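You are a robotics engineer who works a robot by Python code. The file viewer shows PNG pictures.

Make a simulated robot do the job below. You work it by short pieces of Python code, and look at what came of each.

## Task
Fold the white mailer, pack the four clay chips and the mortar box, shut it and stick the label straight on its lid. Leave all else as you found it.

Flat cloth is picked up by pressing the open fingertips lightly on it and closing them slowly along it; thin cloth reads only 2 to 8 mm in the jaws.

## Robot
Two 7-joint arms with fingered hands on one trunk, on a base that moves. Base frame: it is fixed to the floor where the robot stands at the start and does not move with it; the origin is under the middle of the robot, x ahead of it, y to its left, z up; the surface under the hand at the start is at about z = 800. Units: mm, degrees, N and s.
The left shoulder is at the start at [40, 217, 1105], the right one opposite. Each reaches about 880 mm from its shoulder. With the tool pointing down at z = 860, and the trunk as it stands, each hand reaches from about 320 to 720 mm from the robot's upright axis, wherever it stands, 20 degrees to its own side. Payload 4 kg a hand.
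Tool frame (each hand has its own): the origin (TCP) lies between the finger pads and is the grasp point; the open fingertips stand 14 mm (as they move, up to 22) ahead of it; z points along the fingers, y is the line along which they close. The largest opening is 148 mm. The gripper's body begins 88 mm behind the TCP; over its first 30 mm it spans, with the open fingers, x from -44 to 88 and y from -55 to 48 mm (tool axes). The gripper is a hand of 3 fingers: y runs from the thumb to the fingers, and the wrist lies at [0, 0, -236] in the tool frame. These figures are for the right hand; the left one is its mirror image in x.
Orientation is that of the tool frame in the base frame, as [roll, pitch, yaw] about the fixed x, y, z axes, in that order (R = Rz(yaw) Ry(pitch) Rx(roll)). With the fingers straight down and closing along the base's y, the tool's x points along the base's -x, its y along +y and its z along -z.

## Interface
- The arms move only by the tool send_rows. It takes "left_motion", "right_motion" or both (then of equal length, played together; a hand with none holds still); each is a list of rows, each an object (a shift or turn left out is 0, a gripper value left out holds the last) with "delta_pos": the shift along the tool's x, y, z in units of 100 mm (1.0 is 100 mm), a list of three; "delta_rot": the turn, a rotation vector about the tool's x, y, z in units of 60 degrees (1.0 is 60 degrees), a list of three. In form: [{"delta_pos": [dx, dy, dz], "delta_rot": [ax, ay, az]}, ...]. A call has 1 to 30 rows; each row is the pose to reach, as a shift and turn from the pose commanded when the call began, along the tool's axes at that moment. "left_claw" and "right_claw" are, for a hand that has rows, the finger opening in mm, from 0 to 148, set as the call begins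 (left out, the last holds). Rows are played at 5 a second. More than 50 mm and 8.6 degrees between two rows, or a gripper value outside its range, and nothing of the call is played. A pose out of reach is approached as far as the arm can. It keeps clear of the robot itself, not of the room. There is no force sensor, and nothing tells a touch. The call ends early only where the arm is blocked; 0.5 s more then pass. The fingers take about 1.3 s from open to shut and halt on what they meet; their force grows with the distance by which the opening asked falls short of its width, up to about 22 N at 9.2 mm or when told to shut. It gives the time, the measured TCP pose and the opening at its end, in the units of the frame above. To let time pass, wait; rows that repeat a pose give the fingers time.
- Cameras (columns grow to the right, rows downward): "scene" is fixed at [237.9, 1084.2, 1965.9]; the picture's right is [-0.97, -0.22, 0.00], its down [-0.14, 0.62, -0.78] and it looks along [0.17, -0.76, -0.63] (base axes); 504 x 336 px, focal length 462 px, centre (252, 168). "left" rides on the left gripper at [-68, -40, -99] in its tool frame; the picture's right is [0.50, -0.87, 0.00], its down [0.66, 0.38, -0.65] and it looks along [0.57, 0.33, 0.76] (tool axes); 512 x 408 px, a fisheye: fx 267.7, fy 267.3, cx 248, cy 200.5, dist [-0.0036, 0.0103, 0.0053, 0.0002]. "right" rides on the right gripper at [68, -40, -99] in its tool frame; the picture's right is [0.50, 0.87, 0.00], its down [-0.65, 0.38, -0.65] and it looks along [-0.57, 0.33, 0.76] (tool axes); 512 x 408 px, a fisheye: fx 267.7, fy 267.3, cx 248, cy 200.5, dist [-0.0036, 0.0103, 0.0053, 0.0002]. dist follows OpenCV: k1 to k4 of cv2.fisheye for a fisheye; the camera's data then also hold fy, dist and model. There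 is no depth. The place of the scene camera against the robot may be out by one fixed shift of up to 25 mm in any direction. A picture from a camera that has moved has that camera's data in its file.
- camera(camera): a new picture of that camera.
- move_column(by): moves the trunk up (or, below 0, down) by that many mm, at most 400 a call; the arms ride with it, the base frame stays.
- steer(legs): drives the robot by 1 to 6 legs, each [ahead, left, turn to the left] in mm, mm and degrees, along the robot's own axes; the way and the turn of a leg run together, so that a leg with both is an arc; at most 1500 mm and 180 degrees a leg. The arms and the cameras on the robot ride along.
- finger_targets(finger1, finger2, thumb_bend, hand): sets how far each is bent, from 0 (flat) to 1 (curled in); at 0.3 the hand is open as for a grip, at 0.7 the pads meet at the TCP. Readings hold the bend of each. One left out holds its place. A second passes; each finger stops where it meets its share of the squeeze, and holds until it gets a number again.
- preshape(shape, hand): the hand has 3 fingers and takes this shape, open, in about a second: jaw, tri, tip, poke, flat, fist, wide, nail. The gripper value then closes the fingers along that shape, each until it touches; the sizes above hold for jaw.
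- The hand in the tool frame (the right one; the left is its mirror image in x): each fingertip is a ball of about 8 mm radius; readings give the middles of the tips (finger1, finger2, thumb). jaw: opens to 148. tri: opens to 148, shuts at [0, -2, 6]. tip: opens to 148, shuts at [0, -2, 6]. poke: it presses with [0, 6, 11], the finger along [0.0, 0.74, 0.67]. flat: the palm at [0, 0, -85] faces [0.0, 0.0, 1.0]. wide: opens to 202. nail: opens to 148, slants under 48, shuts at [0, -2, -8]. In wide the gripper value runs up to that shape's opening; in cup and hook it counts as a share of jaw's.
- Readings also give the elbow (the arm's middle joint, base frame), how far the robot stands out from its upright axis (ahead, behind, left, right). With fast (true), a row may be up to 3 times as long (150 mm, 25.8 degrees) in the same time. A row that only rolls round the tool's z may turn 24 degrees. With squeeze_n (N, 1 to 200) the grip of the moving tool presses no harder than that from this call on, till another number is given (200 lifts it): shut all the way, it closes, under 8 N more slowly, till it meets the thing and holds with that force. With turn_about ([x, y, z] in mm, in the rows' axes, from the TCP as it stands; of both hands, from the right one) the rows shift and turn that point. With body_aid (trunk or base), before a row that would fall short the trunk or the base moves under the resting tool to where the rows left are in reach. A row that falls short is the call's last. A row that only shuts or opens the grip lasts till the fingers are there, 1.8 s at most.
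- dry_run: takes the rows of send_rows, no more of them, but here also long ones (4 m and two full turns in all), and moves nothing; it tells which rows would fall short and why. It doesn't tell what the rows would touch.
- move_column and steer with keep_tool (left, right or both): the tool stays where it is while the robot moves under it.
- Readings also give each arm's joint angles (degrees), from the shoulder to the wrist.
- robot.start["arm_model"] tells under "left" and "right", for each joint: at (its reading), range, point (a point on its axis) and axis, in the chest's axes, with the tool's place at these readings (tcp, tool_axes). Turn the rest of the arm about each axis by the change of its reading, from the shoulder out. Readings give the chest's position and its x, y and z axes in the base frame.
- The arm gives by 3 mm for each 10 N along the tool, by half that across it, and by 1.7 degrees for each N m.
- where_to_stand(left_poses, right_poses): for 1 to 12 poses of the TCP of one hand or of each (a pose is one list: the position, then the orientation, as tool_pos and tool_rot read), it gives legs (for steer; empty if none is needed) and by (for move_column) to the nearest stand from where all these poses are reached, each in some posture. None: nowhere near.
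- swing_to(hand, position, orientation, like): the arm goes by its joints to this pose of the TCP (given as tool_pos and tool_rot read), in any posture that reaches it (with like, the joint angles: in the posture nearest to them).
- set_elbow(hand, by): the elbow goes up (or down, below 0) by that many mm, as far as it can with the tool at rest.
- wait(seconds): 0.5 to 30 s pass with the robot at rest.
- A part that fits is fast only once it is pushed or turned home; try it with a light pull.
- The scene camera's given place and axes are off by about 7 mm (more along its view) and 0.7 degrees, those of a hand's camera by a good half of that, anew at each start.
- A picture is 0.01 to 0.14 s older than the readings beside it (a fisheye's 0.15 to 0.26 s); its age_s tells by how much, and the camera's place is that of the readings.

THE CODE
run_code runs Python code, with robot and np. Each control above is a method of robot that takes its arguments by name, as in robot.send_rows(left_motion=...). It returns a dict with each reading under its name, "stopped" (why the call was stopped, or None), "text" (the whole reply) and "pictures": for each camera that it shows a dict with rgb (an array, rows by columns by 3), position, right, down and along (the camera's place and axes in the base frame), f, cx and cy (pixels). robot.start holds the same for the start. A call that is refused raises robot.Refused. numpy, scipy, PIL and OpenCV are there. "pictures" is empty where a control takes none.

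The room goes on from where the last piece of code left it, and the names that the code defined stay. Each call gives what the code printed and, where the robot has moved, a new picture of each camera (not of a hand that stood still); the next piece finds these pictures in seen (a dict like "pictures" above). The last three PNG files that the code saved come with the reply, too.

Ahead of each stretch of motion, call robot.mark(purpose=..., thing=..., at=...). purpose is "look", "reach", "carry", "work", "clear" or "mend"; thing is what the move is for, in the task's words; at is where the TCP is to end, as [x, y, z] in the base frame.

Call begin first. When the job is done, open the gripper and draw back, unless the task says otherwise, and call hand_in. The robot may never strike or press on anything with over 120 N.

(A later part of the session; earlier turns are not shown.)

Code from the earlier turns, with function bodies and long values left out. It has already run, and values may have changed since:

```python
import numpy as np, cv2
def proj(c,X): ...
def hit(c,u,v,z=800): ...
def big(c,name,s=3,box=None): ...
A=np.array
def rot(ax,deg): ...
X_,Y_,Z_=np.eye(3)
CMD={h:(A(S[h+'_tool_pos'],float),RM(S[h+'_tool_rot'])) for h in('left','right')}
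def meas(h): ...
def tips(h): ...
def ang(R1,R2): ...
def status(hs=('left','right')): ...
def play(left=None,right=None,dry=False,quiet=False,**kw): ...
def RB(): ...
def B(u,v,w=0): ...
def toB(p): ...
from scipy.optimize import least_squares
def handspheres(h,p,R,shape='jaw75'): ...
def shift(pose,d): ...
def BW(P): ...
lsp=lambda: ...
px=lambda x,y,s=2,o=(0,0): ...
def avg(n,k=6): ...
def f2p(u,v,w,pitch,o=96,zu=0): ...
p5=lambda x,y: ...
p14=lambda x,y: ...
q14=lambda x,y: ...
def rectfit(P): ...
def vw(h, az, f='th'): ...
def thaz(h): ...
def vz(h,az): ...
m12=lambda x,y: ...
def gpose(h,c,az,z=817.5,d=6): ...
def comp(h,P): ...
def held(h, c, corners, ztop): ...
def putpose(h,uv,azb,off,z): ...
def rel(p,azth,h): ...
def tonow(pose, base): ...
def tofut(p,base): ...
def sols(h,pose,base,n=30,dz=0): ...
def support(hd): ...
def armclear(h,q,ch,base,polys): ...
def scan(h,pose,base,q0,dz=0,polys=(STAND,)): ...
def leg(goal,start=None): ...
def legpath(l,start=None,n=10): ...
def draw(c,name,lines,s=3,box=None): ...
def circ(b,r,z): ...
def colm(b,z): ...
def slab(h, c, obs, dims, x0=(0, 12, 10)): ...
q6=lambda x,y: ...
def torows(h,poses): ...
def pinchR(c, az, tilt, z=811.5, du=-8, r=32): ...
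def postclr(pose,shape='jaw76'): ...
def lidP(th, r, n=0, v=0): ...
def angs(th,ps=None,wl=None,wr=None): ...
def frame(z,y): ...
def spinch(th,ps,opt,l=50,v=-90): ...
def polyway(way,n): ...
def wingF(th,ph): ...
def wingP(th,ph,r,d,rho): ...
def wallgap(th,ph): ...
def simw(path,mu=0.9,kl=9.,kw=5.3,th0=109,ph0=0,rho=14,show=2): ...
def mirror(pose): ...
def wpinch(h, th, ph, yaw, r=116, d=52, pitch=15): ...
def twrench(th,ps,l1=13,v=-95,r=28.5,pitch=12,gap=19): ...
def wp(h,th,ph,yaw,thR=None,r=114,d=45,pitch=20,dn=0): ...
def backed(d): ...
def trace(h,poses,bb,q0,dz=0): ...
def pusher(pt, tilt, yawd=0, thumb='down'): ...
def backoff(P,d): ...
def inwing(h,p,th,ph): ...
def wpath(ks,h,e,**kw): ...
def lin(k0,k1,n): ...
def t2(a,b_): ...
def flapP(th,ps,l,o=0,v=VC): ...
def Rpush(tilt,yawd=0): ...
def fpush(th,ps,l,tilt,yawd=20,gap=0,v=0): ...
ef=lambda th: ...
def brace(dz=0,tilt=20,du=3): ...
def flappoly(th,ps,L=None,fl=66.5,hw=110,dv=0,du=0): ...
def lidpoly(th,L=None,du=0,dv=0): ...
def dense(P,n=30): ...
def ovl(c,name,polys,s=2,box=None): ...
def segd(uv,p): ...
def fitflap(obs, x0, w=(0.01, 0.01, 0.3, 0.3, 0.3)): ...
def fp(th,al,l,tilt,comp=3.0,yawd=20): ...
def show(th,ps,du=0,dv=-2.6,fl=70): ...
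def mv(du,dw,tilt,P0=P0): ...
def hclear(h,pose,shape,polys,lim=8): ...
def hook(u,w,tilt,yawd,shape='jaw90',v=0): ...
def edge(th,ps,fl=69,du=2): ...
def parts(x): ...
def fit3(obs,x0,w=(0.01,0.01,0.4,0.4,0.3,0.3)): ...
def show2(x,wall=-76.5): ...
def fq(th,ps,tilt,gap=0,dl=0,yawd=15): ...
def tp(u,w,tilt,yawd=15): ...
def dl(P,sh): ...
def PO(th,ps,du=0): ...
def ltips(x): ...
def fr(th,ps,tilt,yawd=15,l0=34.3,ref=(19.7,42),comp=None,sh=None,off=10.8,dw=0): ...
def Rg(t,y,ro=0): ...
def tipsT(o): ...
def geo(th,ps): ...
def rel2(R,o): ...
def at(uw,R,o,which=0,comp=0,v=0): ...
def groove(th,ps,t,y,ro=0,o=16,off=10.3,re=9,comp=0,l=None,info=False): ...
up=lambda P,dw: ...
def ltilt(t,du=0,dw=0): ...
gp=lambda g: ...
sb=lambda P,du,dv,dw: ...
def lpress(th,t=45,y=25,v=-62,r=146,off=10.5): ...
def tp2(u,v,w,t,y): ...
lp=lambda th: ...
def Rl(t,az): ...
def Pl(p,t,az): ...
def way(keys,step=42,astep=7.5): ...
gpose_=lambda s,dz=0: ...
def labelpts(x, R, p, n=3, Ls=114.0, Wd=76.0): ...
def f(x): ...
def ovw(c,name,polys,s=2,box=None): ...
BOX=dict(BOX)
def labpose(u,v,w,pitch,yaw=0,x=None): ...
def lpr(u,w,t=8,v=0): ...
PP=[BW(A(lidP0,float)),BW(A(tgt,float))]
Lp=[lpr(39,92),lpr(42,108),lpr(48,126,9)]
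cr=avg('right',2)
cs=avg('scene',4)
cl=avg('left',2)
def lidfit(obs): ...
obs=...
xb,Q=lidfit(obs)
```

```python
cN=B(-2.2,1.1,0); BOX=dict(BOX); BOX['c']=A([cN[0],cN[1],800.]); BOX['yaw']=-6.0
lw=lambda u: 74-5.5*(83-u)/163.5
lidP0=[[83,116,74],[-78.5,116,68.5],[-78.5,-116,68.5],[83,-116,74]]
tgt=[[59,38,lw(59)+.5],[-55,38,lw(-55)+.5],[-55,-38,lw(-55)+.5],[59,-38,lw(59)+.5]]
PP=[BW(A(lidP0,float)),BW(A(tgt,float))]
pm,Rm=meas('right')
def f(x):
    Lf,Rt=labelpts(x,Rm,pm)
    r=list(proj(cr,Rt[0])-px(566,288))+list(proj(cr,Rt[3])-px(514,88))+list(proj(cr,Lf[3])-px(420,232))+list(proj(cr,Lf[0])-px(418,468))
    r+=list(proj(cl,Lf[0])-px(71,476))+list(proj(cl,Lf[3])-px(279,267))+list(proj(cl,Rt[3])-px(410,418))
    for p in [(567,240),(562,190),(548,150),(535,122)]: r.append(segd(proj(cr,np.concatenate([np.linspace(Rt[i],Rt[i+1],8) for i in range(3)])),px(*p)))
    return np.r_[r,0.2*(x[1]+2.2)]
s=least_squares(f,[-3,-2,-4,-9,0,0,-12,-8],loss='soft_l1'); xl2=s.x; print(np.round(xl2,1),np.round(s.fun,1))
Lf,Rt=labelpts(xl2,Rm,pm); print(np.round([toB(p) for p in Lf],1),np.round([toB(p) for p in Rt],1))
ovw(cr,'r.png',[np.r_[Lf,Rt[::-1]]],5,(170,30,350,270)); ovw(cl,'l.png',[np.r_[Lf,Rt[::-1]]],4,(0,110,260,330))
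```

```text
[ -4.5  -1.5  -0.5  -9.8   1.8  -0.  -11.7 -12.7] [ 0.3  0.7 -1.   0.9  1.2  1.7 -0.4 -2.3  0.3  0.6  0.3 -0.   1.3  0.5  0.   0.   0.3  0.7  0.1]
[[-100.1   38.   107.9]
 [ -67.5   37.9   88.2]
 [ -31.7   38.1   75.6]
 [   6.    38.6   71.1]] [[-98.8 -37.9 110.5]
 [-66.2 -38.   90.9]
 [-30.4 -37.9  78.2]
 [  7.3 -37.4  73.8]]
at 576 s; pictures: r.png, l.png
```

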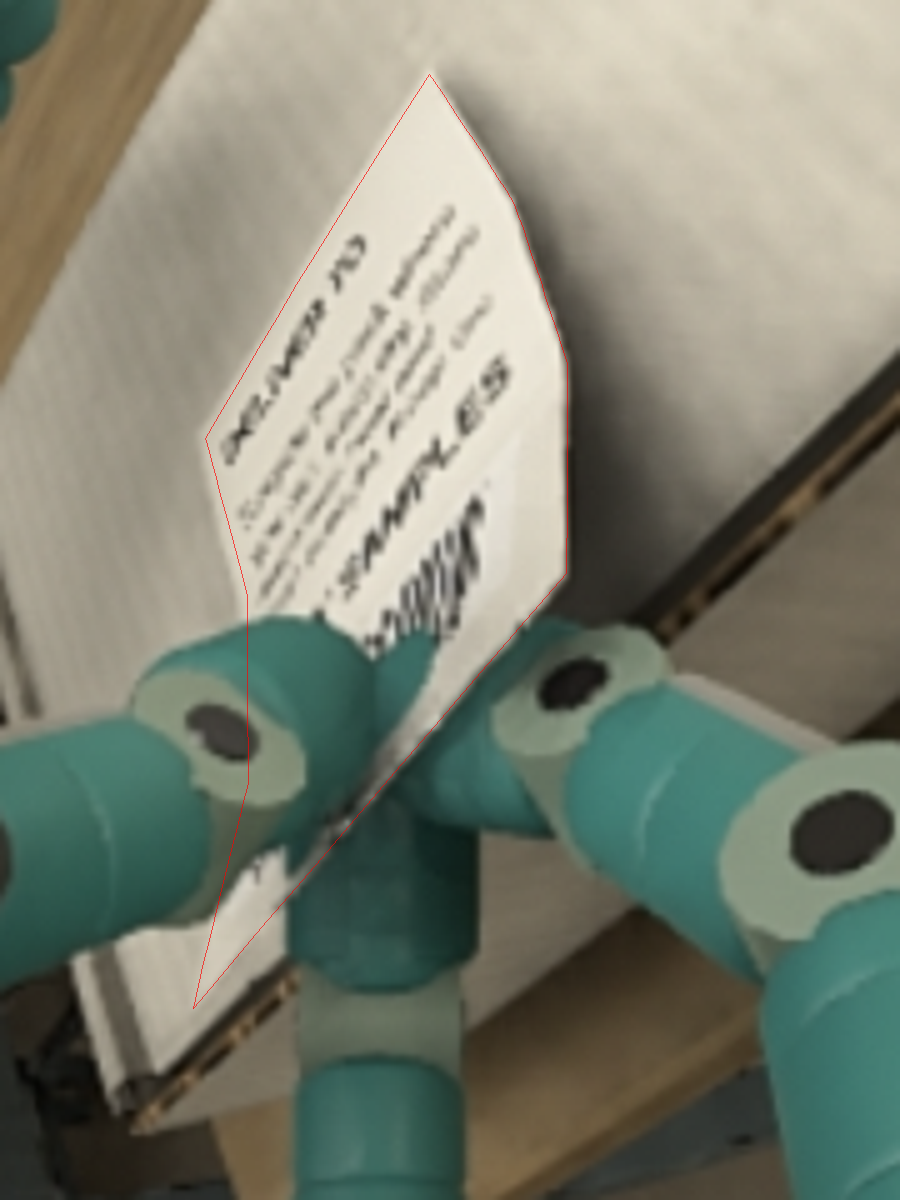

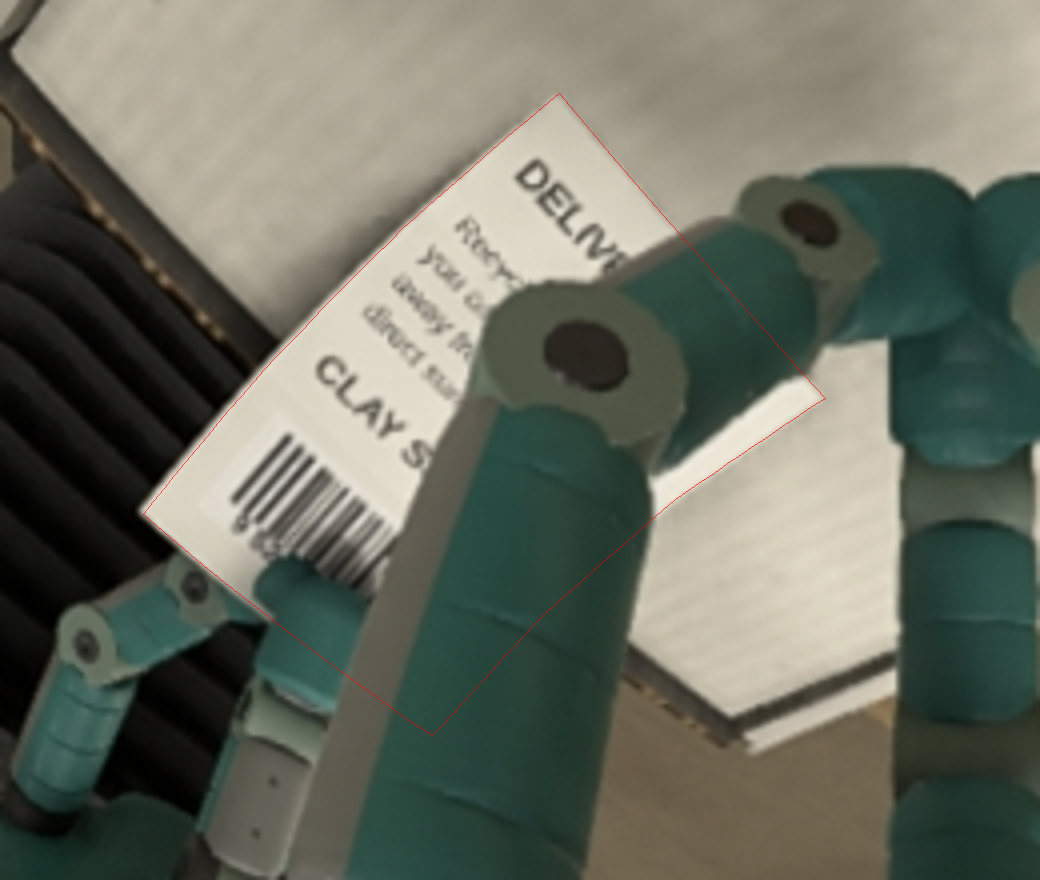

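```python
xl=xl2; eR=meas('right')[0]-CMD['right'][0]
print(np.round(toB(CMD['right'][0]),1),np.round(toB(labpose(-99.5,0,109.2,31)[0]),1),ang(CMD['right'][1],labpose(-99.5,0,109.2,31)[1]))
Rp=[labpose(u,0,w,31) for u,w in ((-94,109),(-83,108),(-71,106),(-60,103),(-51.5,99),(-49.5,96.5))]
oth=handspheres('left',*meas('left'),'jaw0')
FW=[[-89,-122,72.5],[-89,122,72.5],[-83,122,0],[-83,-122,0]]
for P in Rp[-3:]: print(np.round(toB(P[0]+eR),1),dl(shift(P,eR),'jaw0'),hclear('right',shift(P,eR),'jaw0',dict(lid=lidP0,F=FW),6),'| open',hclear('right',shift(P,eR),'jaw16',dict(lid=lidP0,F=FW),6))
play(right=Rp,dry=True)
robot.mark(purpose='mend',thing='label',at=[float(x) for x in Rp[-1][0]])
play(right=Rp)
cr=avg('right',2); cs=avg('scene',3); cl=avg('left',2)
ovw(cl,'l.png',PP,2); ovw(cr,'r.png',PP,2); ovw(cs,'s.png',PP,8,(215,165,345,280))
```

```text
[-100.5   -6.3  107.1] [-100.7   -6.4  106.9] 2.0735996417322404
[-59.7  -4.3 101. ] (68, 'th1', 'palm')  | open 
[-51.2  -4.3  97. ] (65, 'th1', 'palm')  | open f11/F:6
[-49.2  -4.3  94.5] (66, 'th1', 'f21') f11/F:4 | open f11/F:3 f1tip/lid:5 f12/lid:5 f11/lid:5
every row is in reach
right fingertips at the last pose, as now bent (base frame): [[390.0, 24.0, 887.0], [390.0, 35.0, 888.0], [396.0, 30.0, 897.0]]
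["right joints allow a turn about the tool's z of: [60.0, -300.0]"]
right pos [387.8  30.1 893.7] err [ 1.1  2.5 -0.5] angerr 0.3 open 0.0 bend [0.71, 0.71, 0.7] q [132.0, 4.7, -132.6, 124.7, -163.4, 70.3, 119.0] elb [119.5, -171.2, 1213.5]
at 578 s; pictures: scene, right, l.png, r.png, s.png
```

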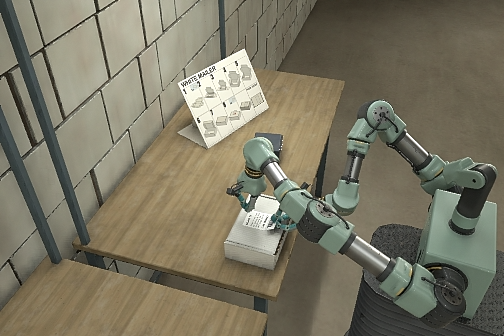

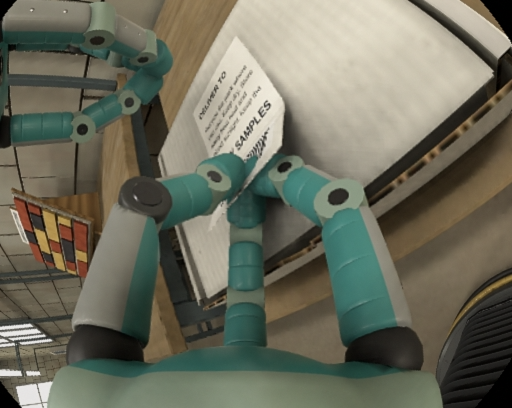

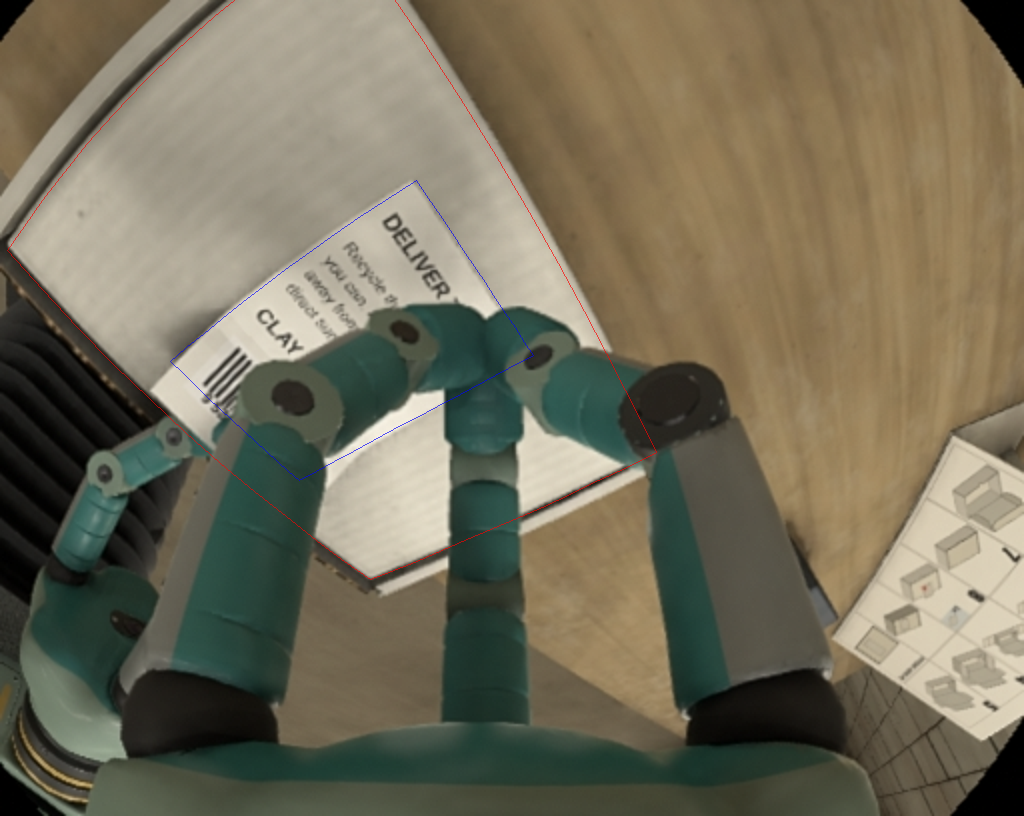

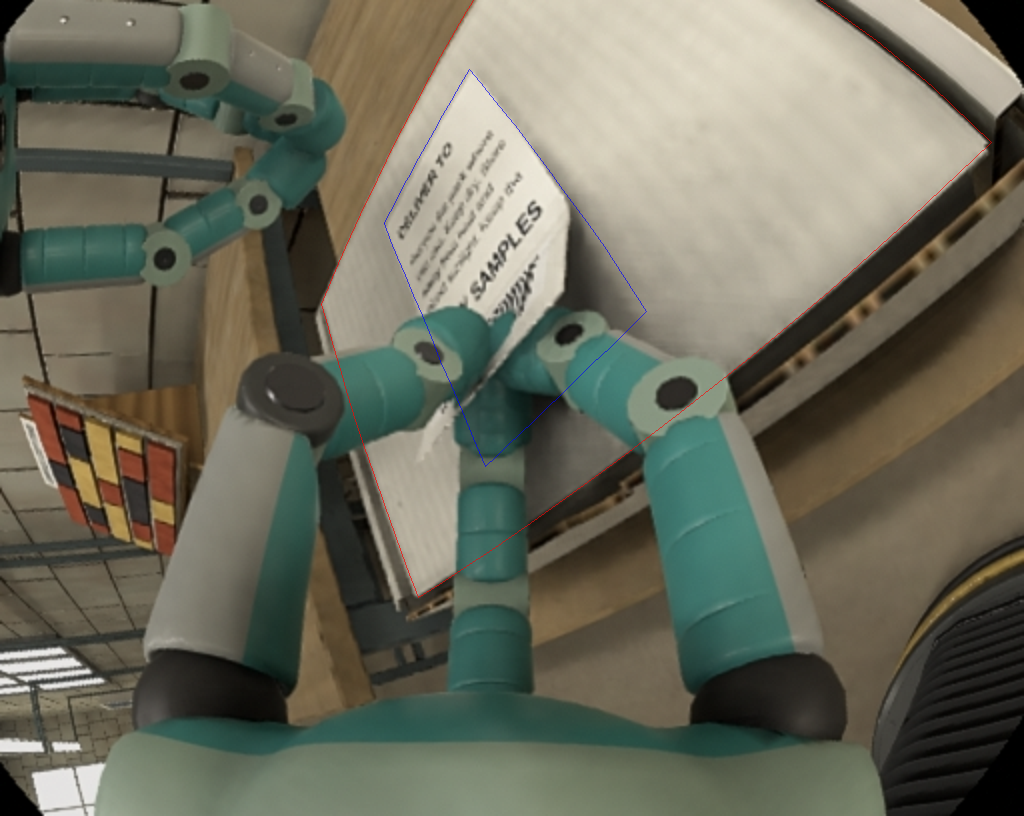

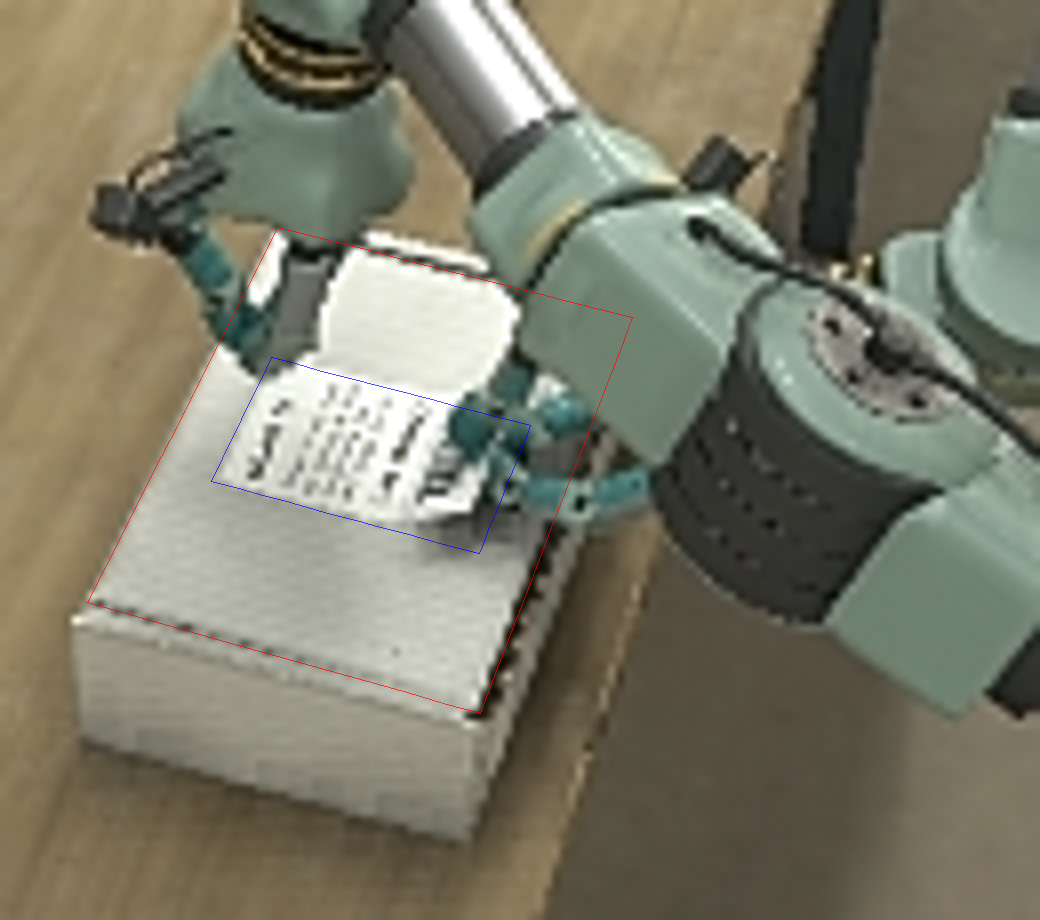

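```python
eL=A([0.3,-0.5,0.])
Lp=[lpr(44,108),lpr(39,92),lpr(38,83),lpr(38,78.5)]
robot.mark(purpose='work',thing='label',at=[float(x) for x in Lp[-1][0]])
play(left=Lp); print(np.round([toB(t) for t in tips('left')],1))
robot.mark(purpose='clear',thing='label',at=[float(x) for x in CMD['right'][0]])
r=play(right=[CMD['right']],right_claw=18,squeeze_n=22); print(r['text'][:60])
cr=avg('right',2); cl=avg('left',2)
ovw(cl,'l.png',PP,2); ovw(cr,'r.png',PP,2); print(np.round([toB(t) for t in tips('right')],1))
```

```text
["left joints allow a turn about the tool's z of: [180.0, -170.0]"]
left pos [474.7  22.9 890. ] err [ 0.2 -2.3  5.6] angerr 0.4 open 0.0 bend [0.7, 0.71, 0.7] q [107.0, 3.0, -96.7, 49.6, -116.1, 111.2, 14.2] elb [265.6, 242.2, 1086.6]
[[35.2  5.3 83.4]
 [33.6 -5.3 83.7]
 [44.1 -1.9 83.9]]
["right joints allow a turn about the tool's z of: [60.0, -300.0]"]
right pos [386.6  29.6 894.6] err [-0.1  2.   0.4] angerr 0.4 open 20.1 bend [0.62, 0.65, 0.65] q [132.0, 4.7, -132.7, 124.6, -163.2, 70.1, 119.0] elb [121.5, -172.0, 1211.1]
t: 581.0
left_tool_pos: [474.6, 22.8, 889.9]
left_tool_rot: 
[[-47.7 -22.6  82.8]
 [-53.3  11.5  85.1]
 [-37.7  -3.2 106.6]]
at 581 s; pictures: scene, right, left, l.png, r.png
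```

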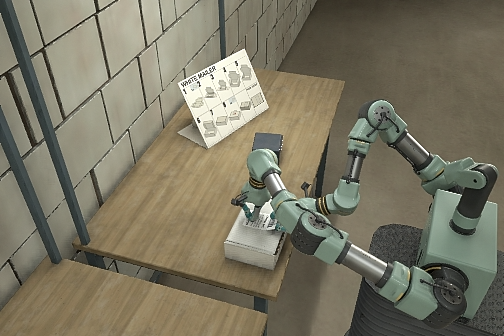

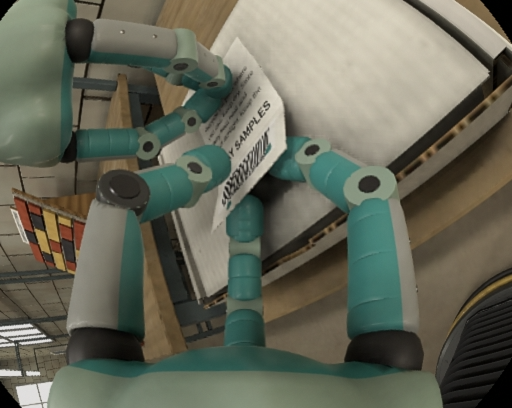

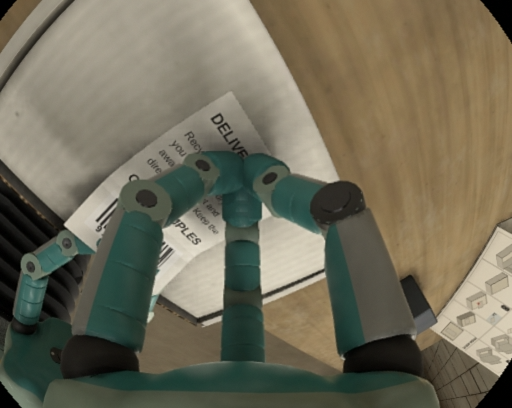

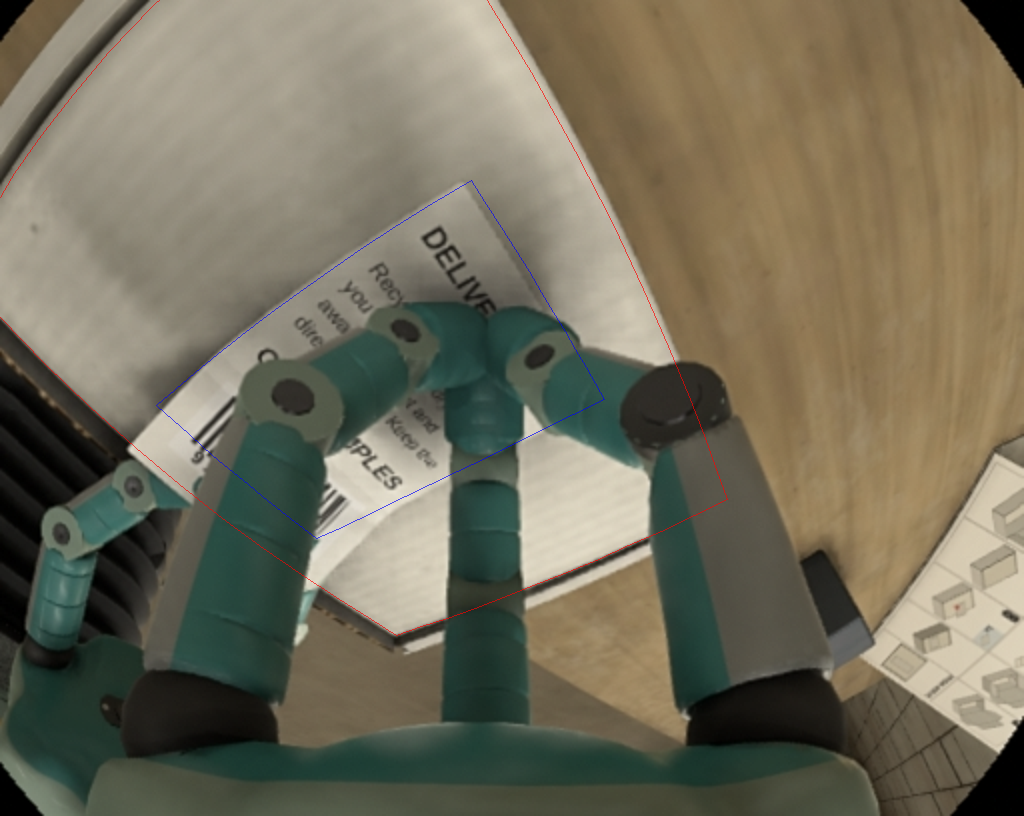

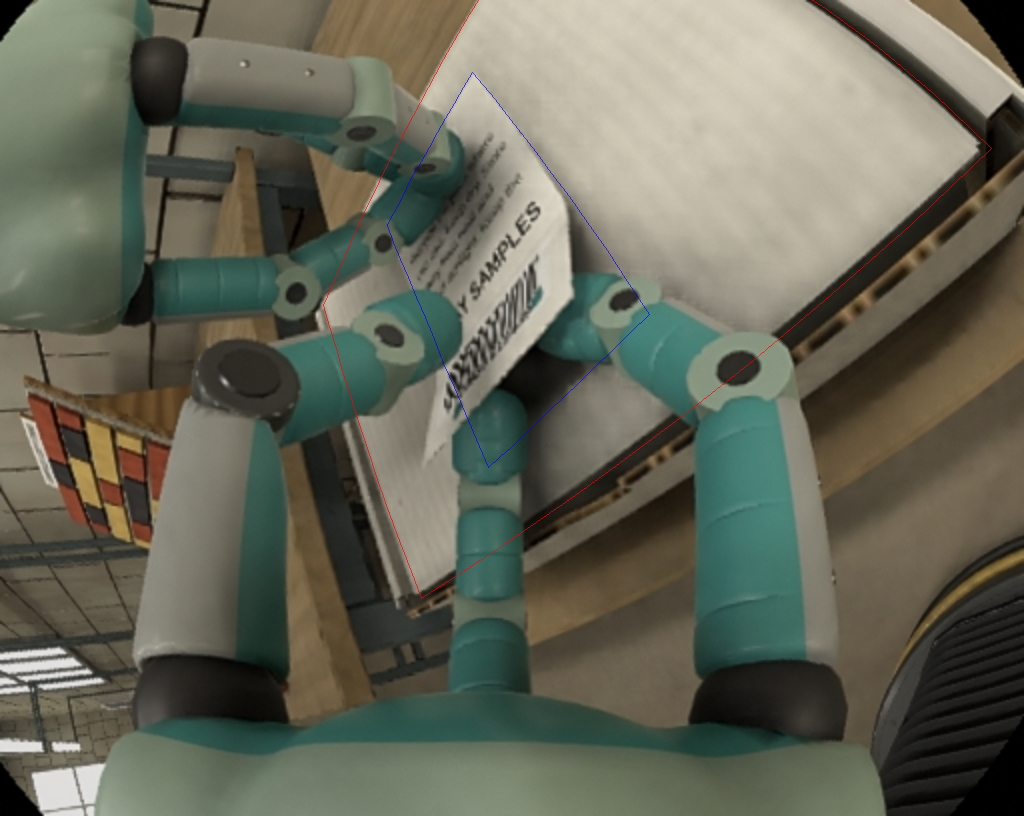

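```python
P0=CMD['right']
Rp=[sb(P0,-3,0,0.5),sb(P0,-7,0,1),sb(P0,-12,0,1.5),sb(P0,-18,0,2)]
robot.mark(purpose='clear',thing='label',at=[float(x) for x in Rp[-1][0]])
play(right=Rp)
cr=avg('right',2); cl=avg('left',2)
ovw(cl,'l.png',PP,2); ovw(cr,'r.png',PP,2); print(np.round([toB(t) for t in tips('right')],1))
```

```text
["right joints allow a turn about the tool's z of: [60.0, -290.0]"]
right pos [367.8  32.2 895.6] err [-1.   2.8 -0.6] angerr 0.3 open 18.7 bend [0.65, 0.65, 0.65] q [133.5, 4.1, -132.1, 128.1, -163.8, 72.8, 120.5] elb [116.1, -165.5, 1219.3]
[[-66.5 -17.8  84.9]
 [-72.3  12.2  86.1]
 [-56.7  -2.6 107.6]]
at 583 s; pictures: scene, right, l.png, r.png
```

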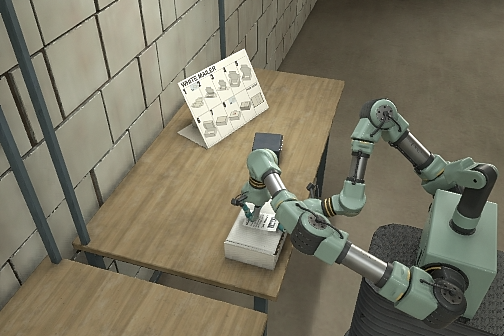

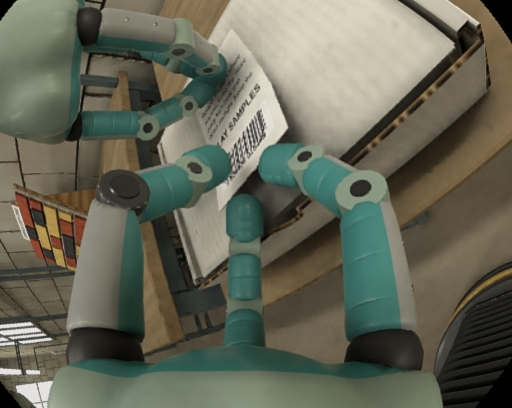

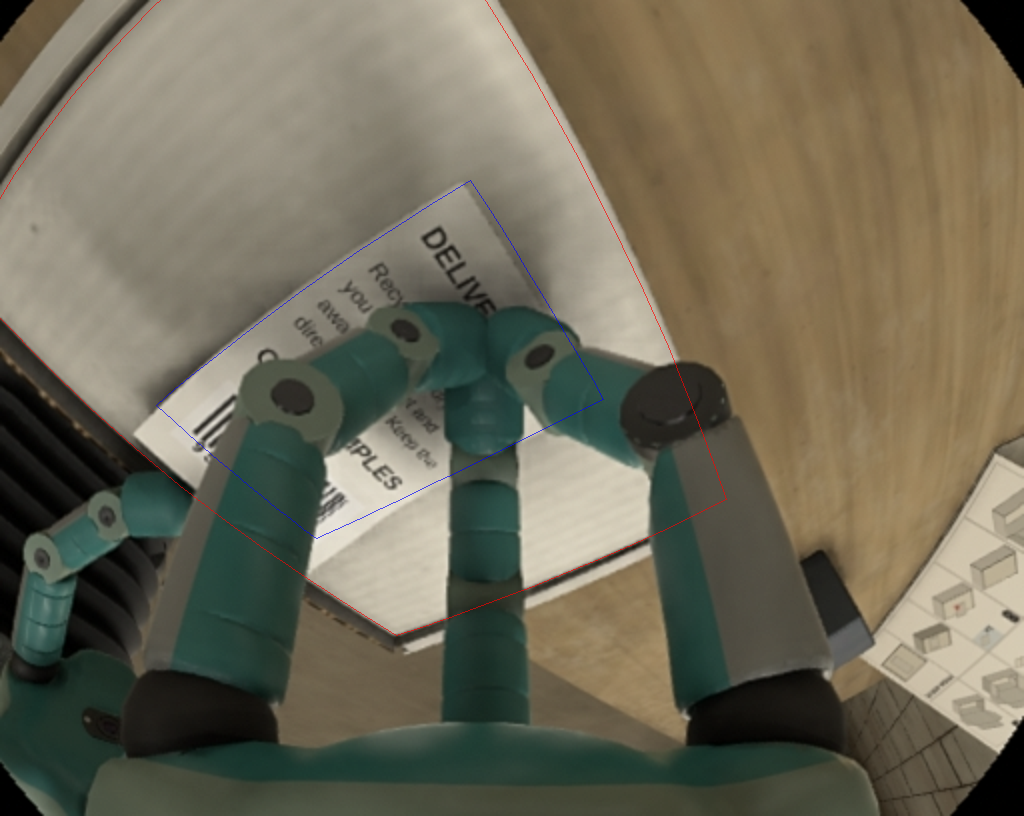

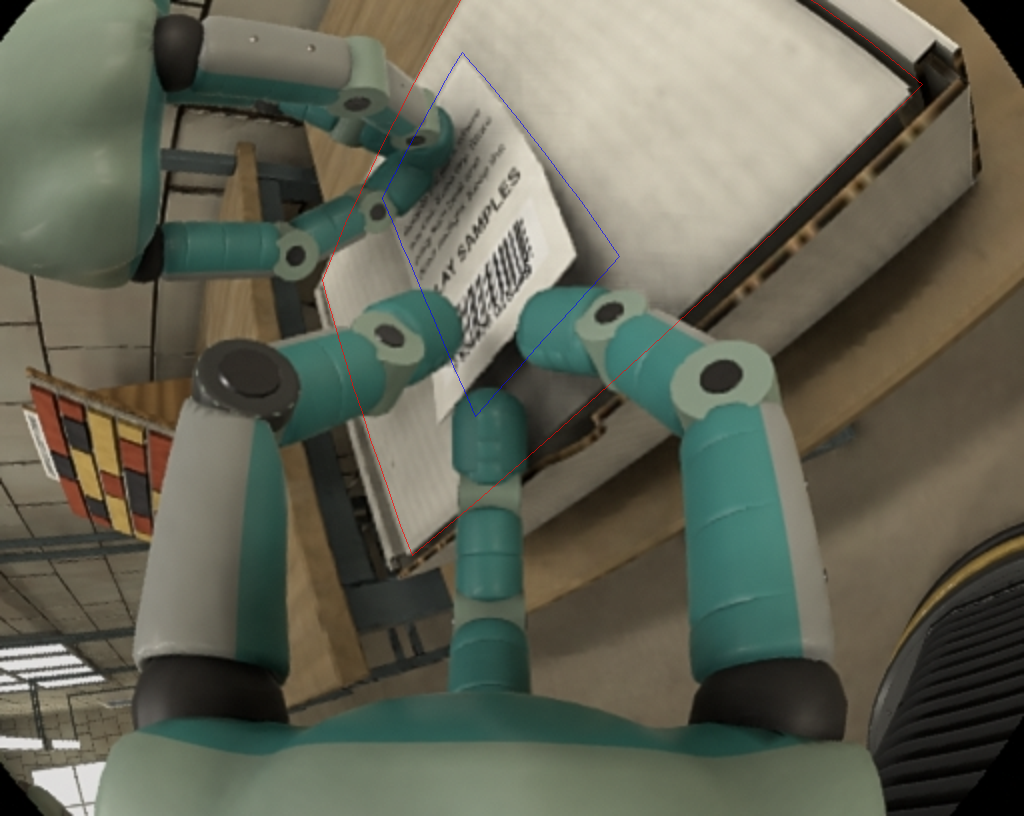

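```python
P0=CMD['right']
Pend=(B(-150,-40,125),Rg(52,14))
Rp=[sb(P0,-10,0,1),sb(P0,-28,-2,4)]+way([sb(P0,-28,-2,4),Pend],30)
play(right=Rp,dry=True)
robot.mark(purpose='clear',thing='label',at=[float(x) for x in Rp[-1][0]])
play(right=Rp,right_claw=60)
cr=avg('right',2); cl=avg('left',2); cs=avg('scene',3)
ovw(cl,'l.png',PP,2); ovw(cr,'r.png',PP,2); ovw(cs,'s.png',PP,8,(215,165,345,280))
```

```text
right hand would fall short: row 2 (row 2: joint 5 at its end (1 is at the shoulder); short by 18.0 mm and 0.0 degrees; another posture of the arm reaches the last pose; with body_aid the robot looks for a place from which the rows are in reach)
right fingertips at the last pose, as now bent (base frame): [[287.0, -8.0, 914.0], [282.0, 21.0, 914.0], [300.0, 9.0, 934.0]]
['right hand out of reach, approached as far as the arm can: row 1 (row 1: joint 5 at its end (1 is at the shoulder); short by 10.0 mm and 0.0 degrees)', "right joints allow a turn about the tool's z of: [60.0, -310.0]"]
right pos [369.1  32.6 897.9] err [ 84.7  28.1 -27.1] angerr 11.7 open 58.6 bend [0.57, 0.54, 0.54] q [133.7, 4.1, -132.0, 127.9, -163.5, 72.6, 120.1] elb [113.7, -166.1, 1223.2]
at 584 s; pictures: scene, right, l.png, r.png, s.png
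```

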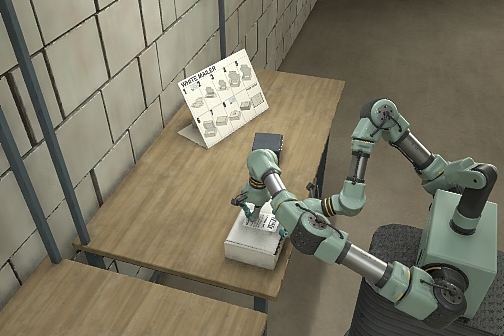

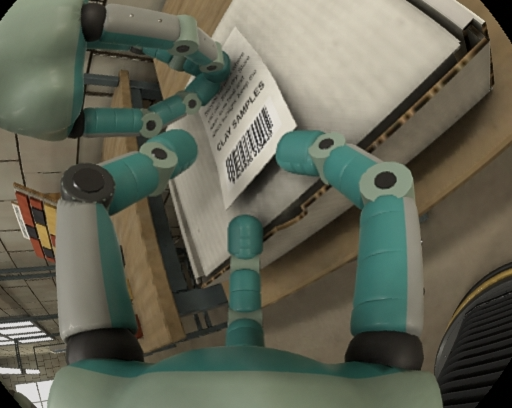

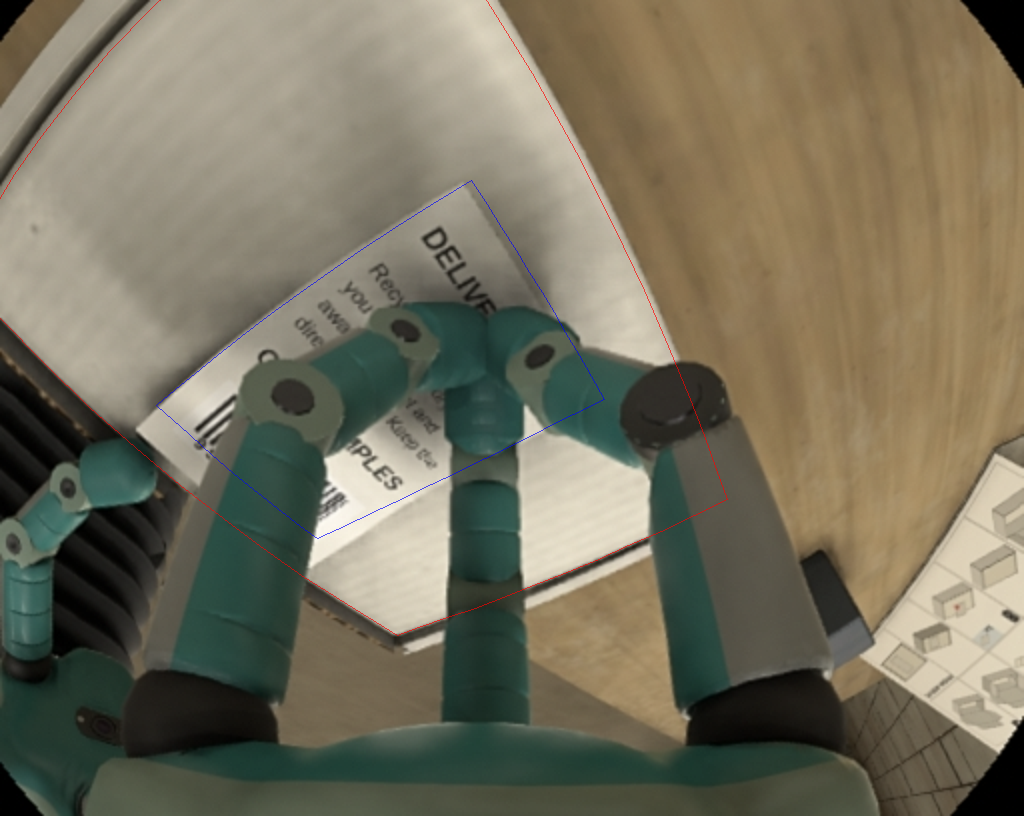

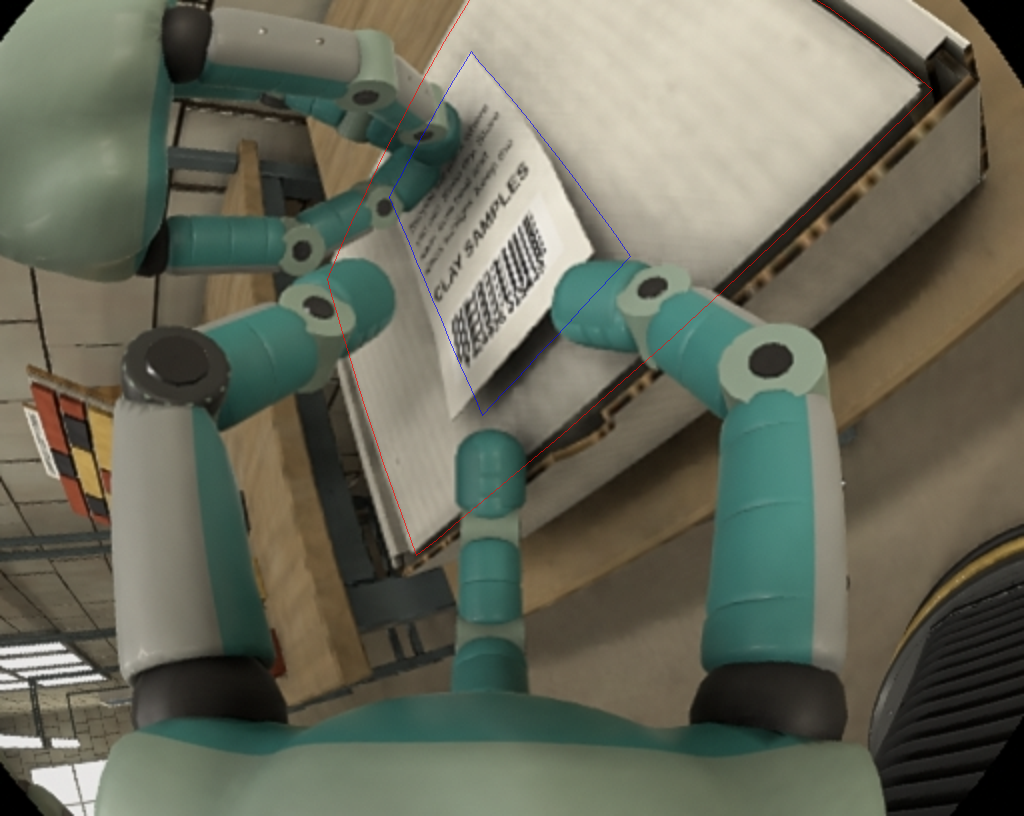

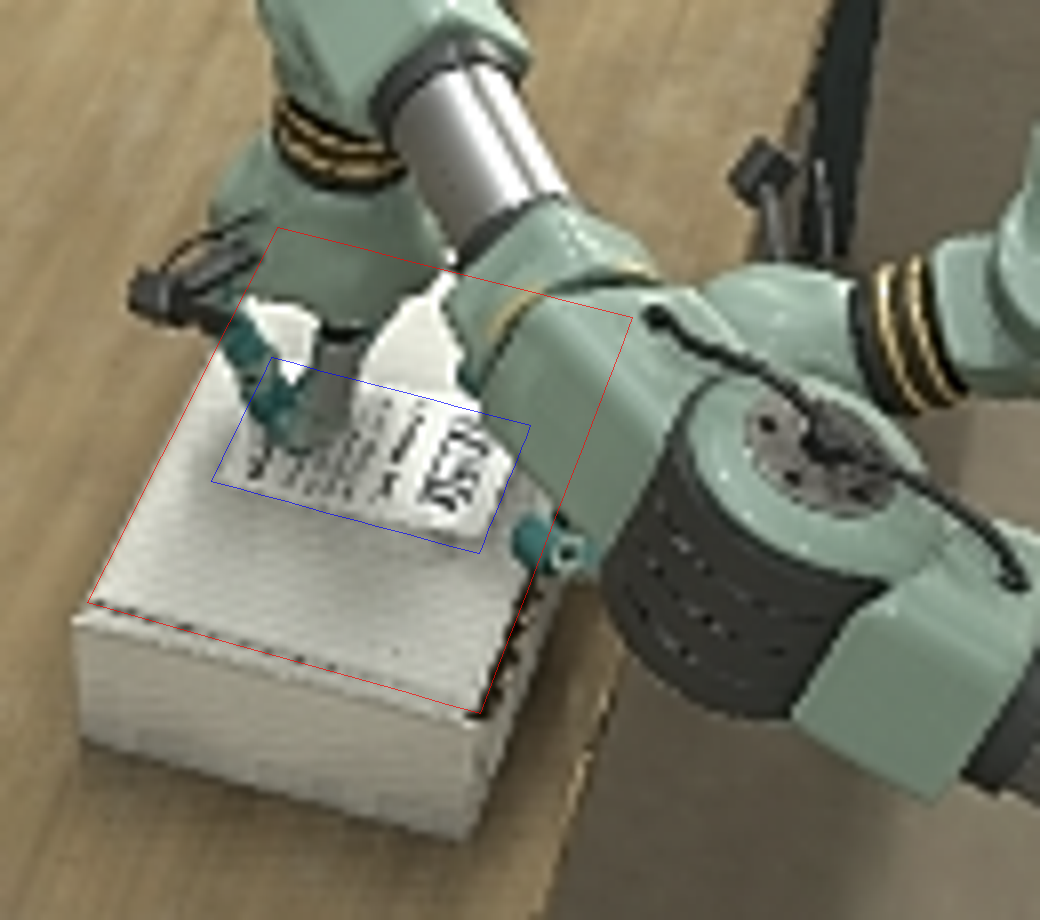

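```python
pm,Rm=meas('right'); CMD['right']=(pm-A([0,2.5,1.5]),Rm); P0=CMD['right']
print(np.round([toB(t) for t in tips('right')],1))
Pend=(B(-150,-60,150),Rg(42,14))
P1=(P0[0]+RB()@A([-9,0,4]),Rg(53.5,10)); P2=(P0[0]+RB()@A([-26,-5,14]),Rg(50,11))
Rp=[P1,P2]+way([P2,Pend],32)
r=robot.dry_run(right_motion=torows('right',Rp)); print(r['text'])
oth=handspheres('left',*meas('left'),'jaw0'); print([dl(P,'jaw60') for P in Rp])
```

```text
[[-66.8 -32.2  82.2]
 [-77.2  29.   81.4]
 [-45.6  -1.8 128.4]]
every row is in reach
right fingertips at the last pose, as now bent (base frame): [[279.0, -46.0, 938.0], [268.0, 16.0, 933.0], [314.0, -11.0, 971.0]]
[(34, 'th1', 'palm'), (43, 'th1', 'palm'), (58, 'th2', 'palm'), (75, 'th2', 'palm'), (93, 'thtip', 'palm')]
at 584 s; pictures: scene
```

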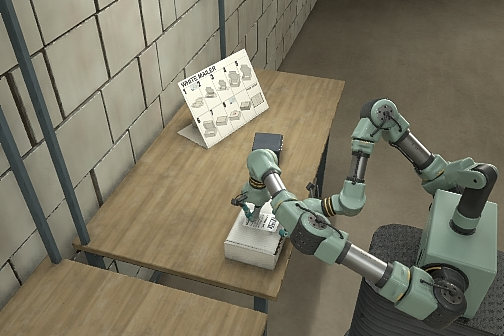

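```python
robot.mark(purpose='clear',thing='label',at=[float(x) for x in Rp[-1][0]])
play(right=Rp); status(['left'])
cr=avg('right',2); cl=avg('left',2); cs=avg('scene',3)
ovw(cl,'l.png',PP,2); ovw(cr,'r.png',PP,2); ovw(cs,'s.png',PP,8,(215,165,345,280))
```

```text
Traceback (most recent call last):
  File "code434", line 2, in <module>
    play(right=Rp); status(['left'])
    ~~~~^^^^^^^^^^
  File "code6", line 44, in play
    r=upd(robot.send_rows(**a,**kw))
          ~~~~~~~~~~~~~~~^^^^^^^^^^
Refused: row 1 steps farther than a row can; nothing moved
at 584 s; pictures: scene
```

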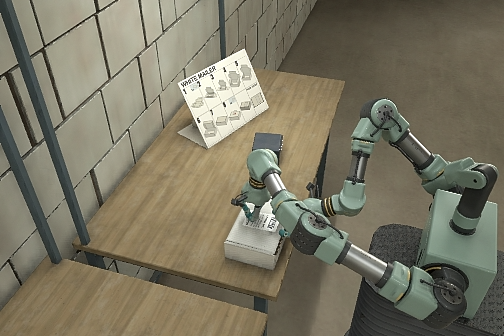

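```python
print(ang(P0[1],P1[1]),np.degrees(np.arccos(-P0[1][2,2])))
Ry=lambda d: RB()@rot(Y_,d)@RB().T
P1=(P0[0]+RB()@A([-9,0,4]),Ry(3.5)@P0[1]); P2=(P0[0]+RB()@A([-26,-5,14]),Ry(7.5)@P0[1])
Rp=[P1,P2]+way([P2,Pend],32)
r=robot.dry_run(right_motion=torows('right',Rp)); print(r['text'][:200],[round(np.degrees(np.arccos(-P[1][2,2])),1) for P in Rp])
if r['text'].startswith('every'):
    robot.mark(purpose='clear',thing='label',at=[float(x) for x in Rp[-1][0]])
    play(right=Rp); status(['left'])
    cr=avg('right',2); cl=avg('left',2); cs=avg('scene',3)
    ovw(cl,'l.png',PP,2); ovw(cr,'r.png',PP,2); ovw(cs,'s.png',PP,8,(215,165,345,280))
```

```text
9.072608007307672 61.297054593239764
every row is in reach
right fingertips at the last pose, as now bent (base frame): [[279.0, -46.0, 938.0], [268.0, 16.0, 933.0], [314.0, -11.0, 971.0]] [np.float64(57.9), np.float64(53.9), np.float64(50.0), np.float64(46.0), np.float64(42.0)]
["right joints allow a turn about the tool's z of: [140.0, -280.0]"]
right pos [284.7 -12.7 948.8] err [ 2.3  2.7 -1.2] angerr 0.5 open 60.0 bend [0.53, 0.54, 0.54] q [147.5, 20.5, -125.0, 131.7, -116.8, 54.3, 83.7] elb [19.4, -253.4, 1269.4]
left pos [474.4  22.6 889.9] err [-0.1 -2.6  5.5] angerr 0.2 open 0.0 bend [0.7, 0.71, 0.7] q [106.9, 2.9, -96.7, 49.4, -116.1, 111.3, 14.1] elb [265.6, 242.2, 1086.6]
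at 586 s; pictures: scene, right, l.png, r.png, s.png
```

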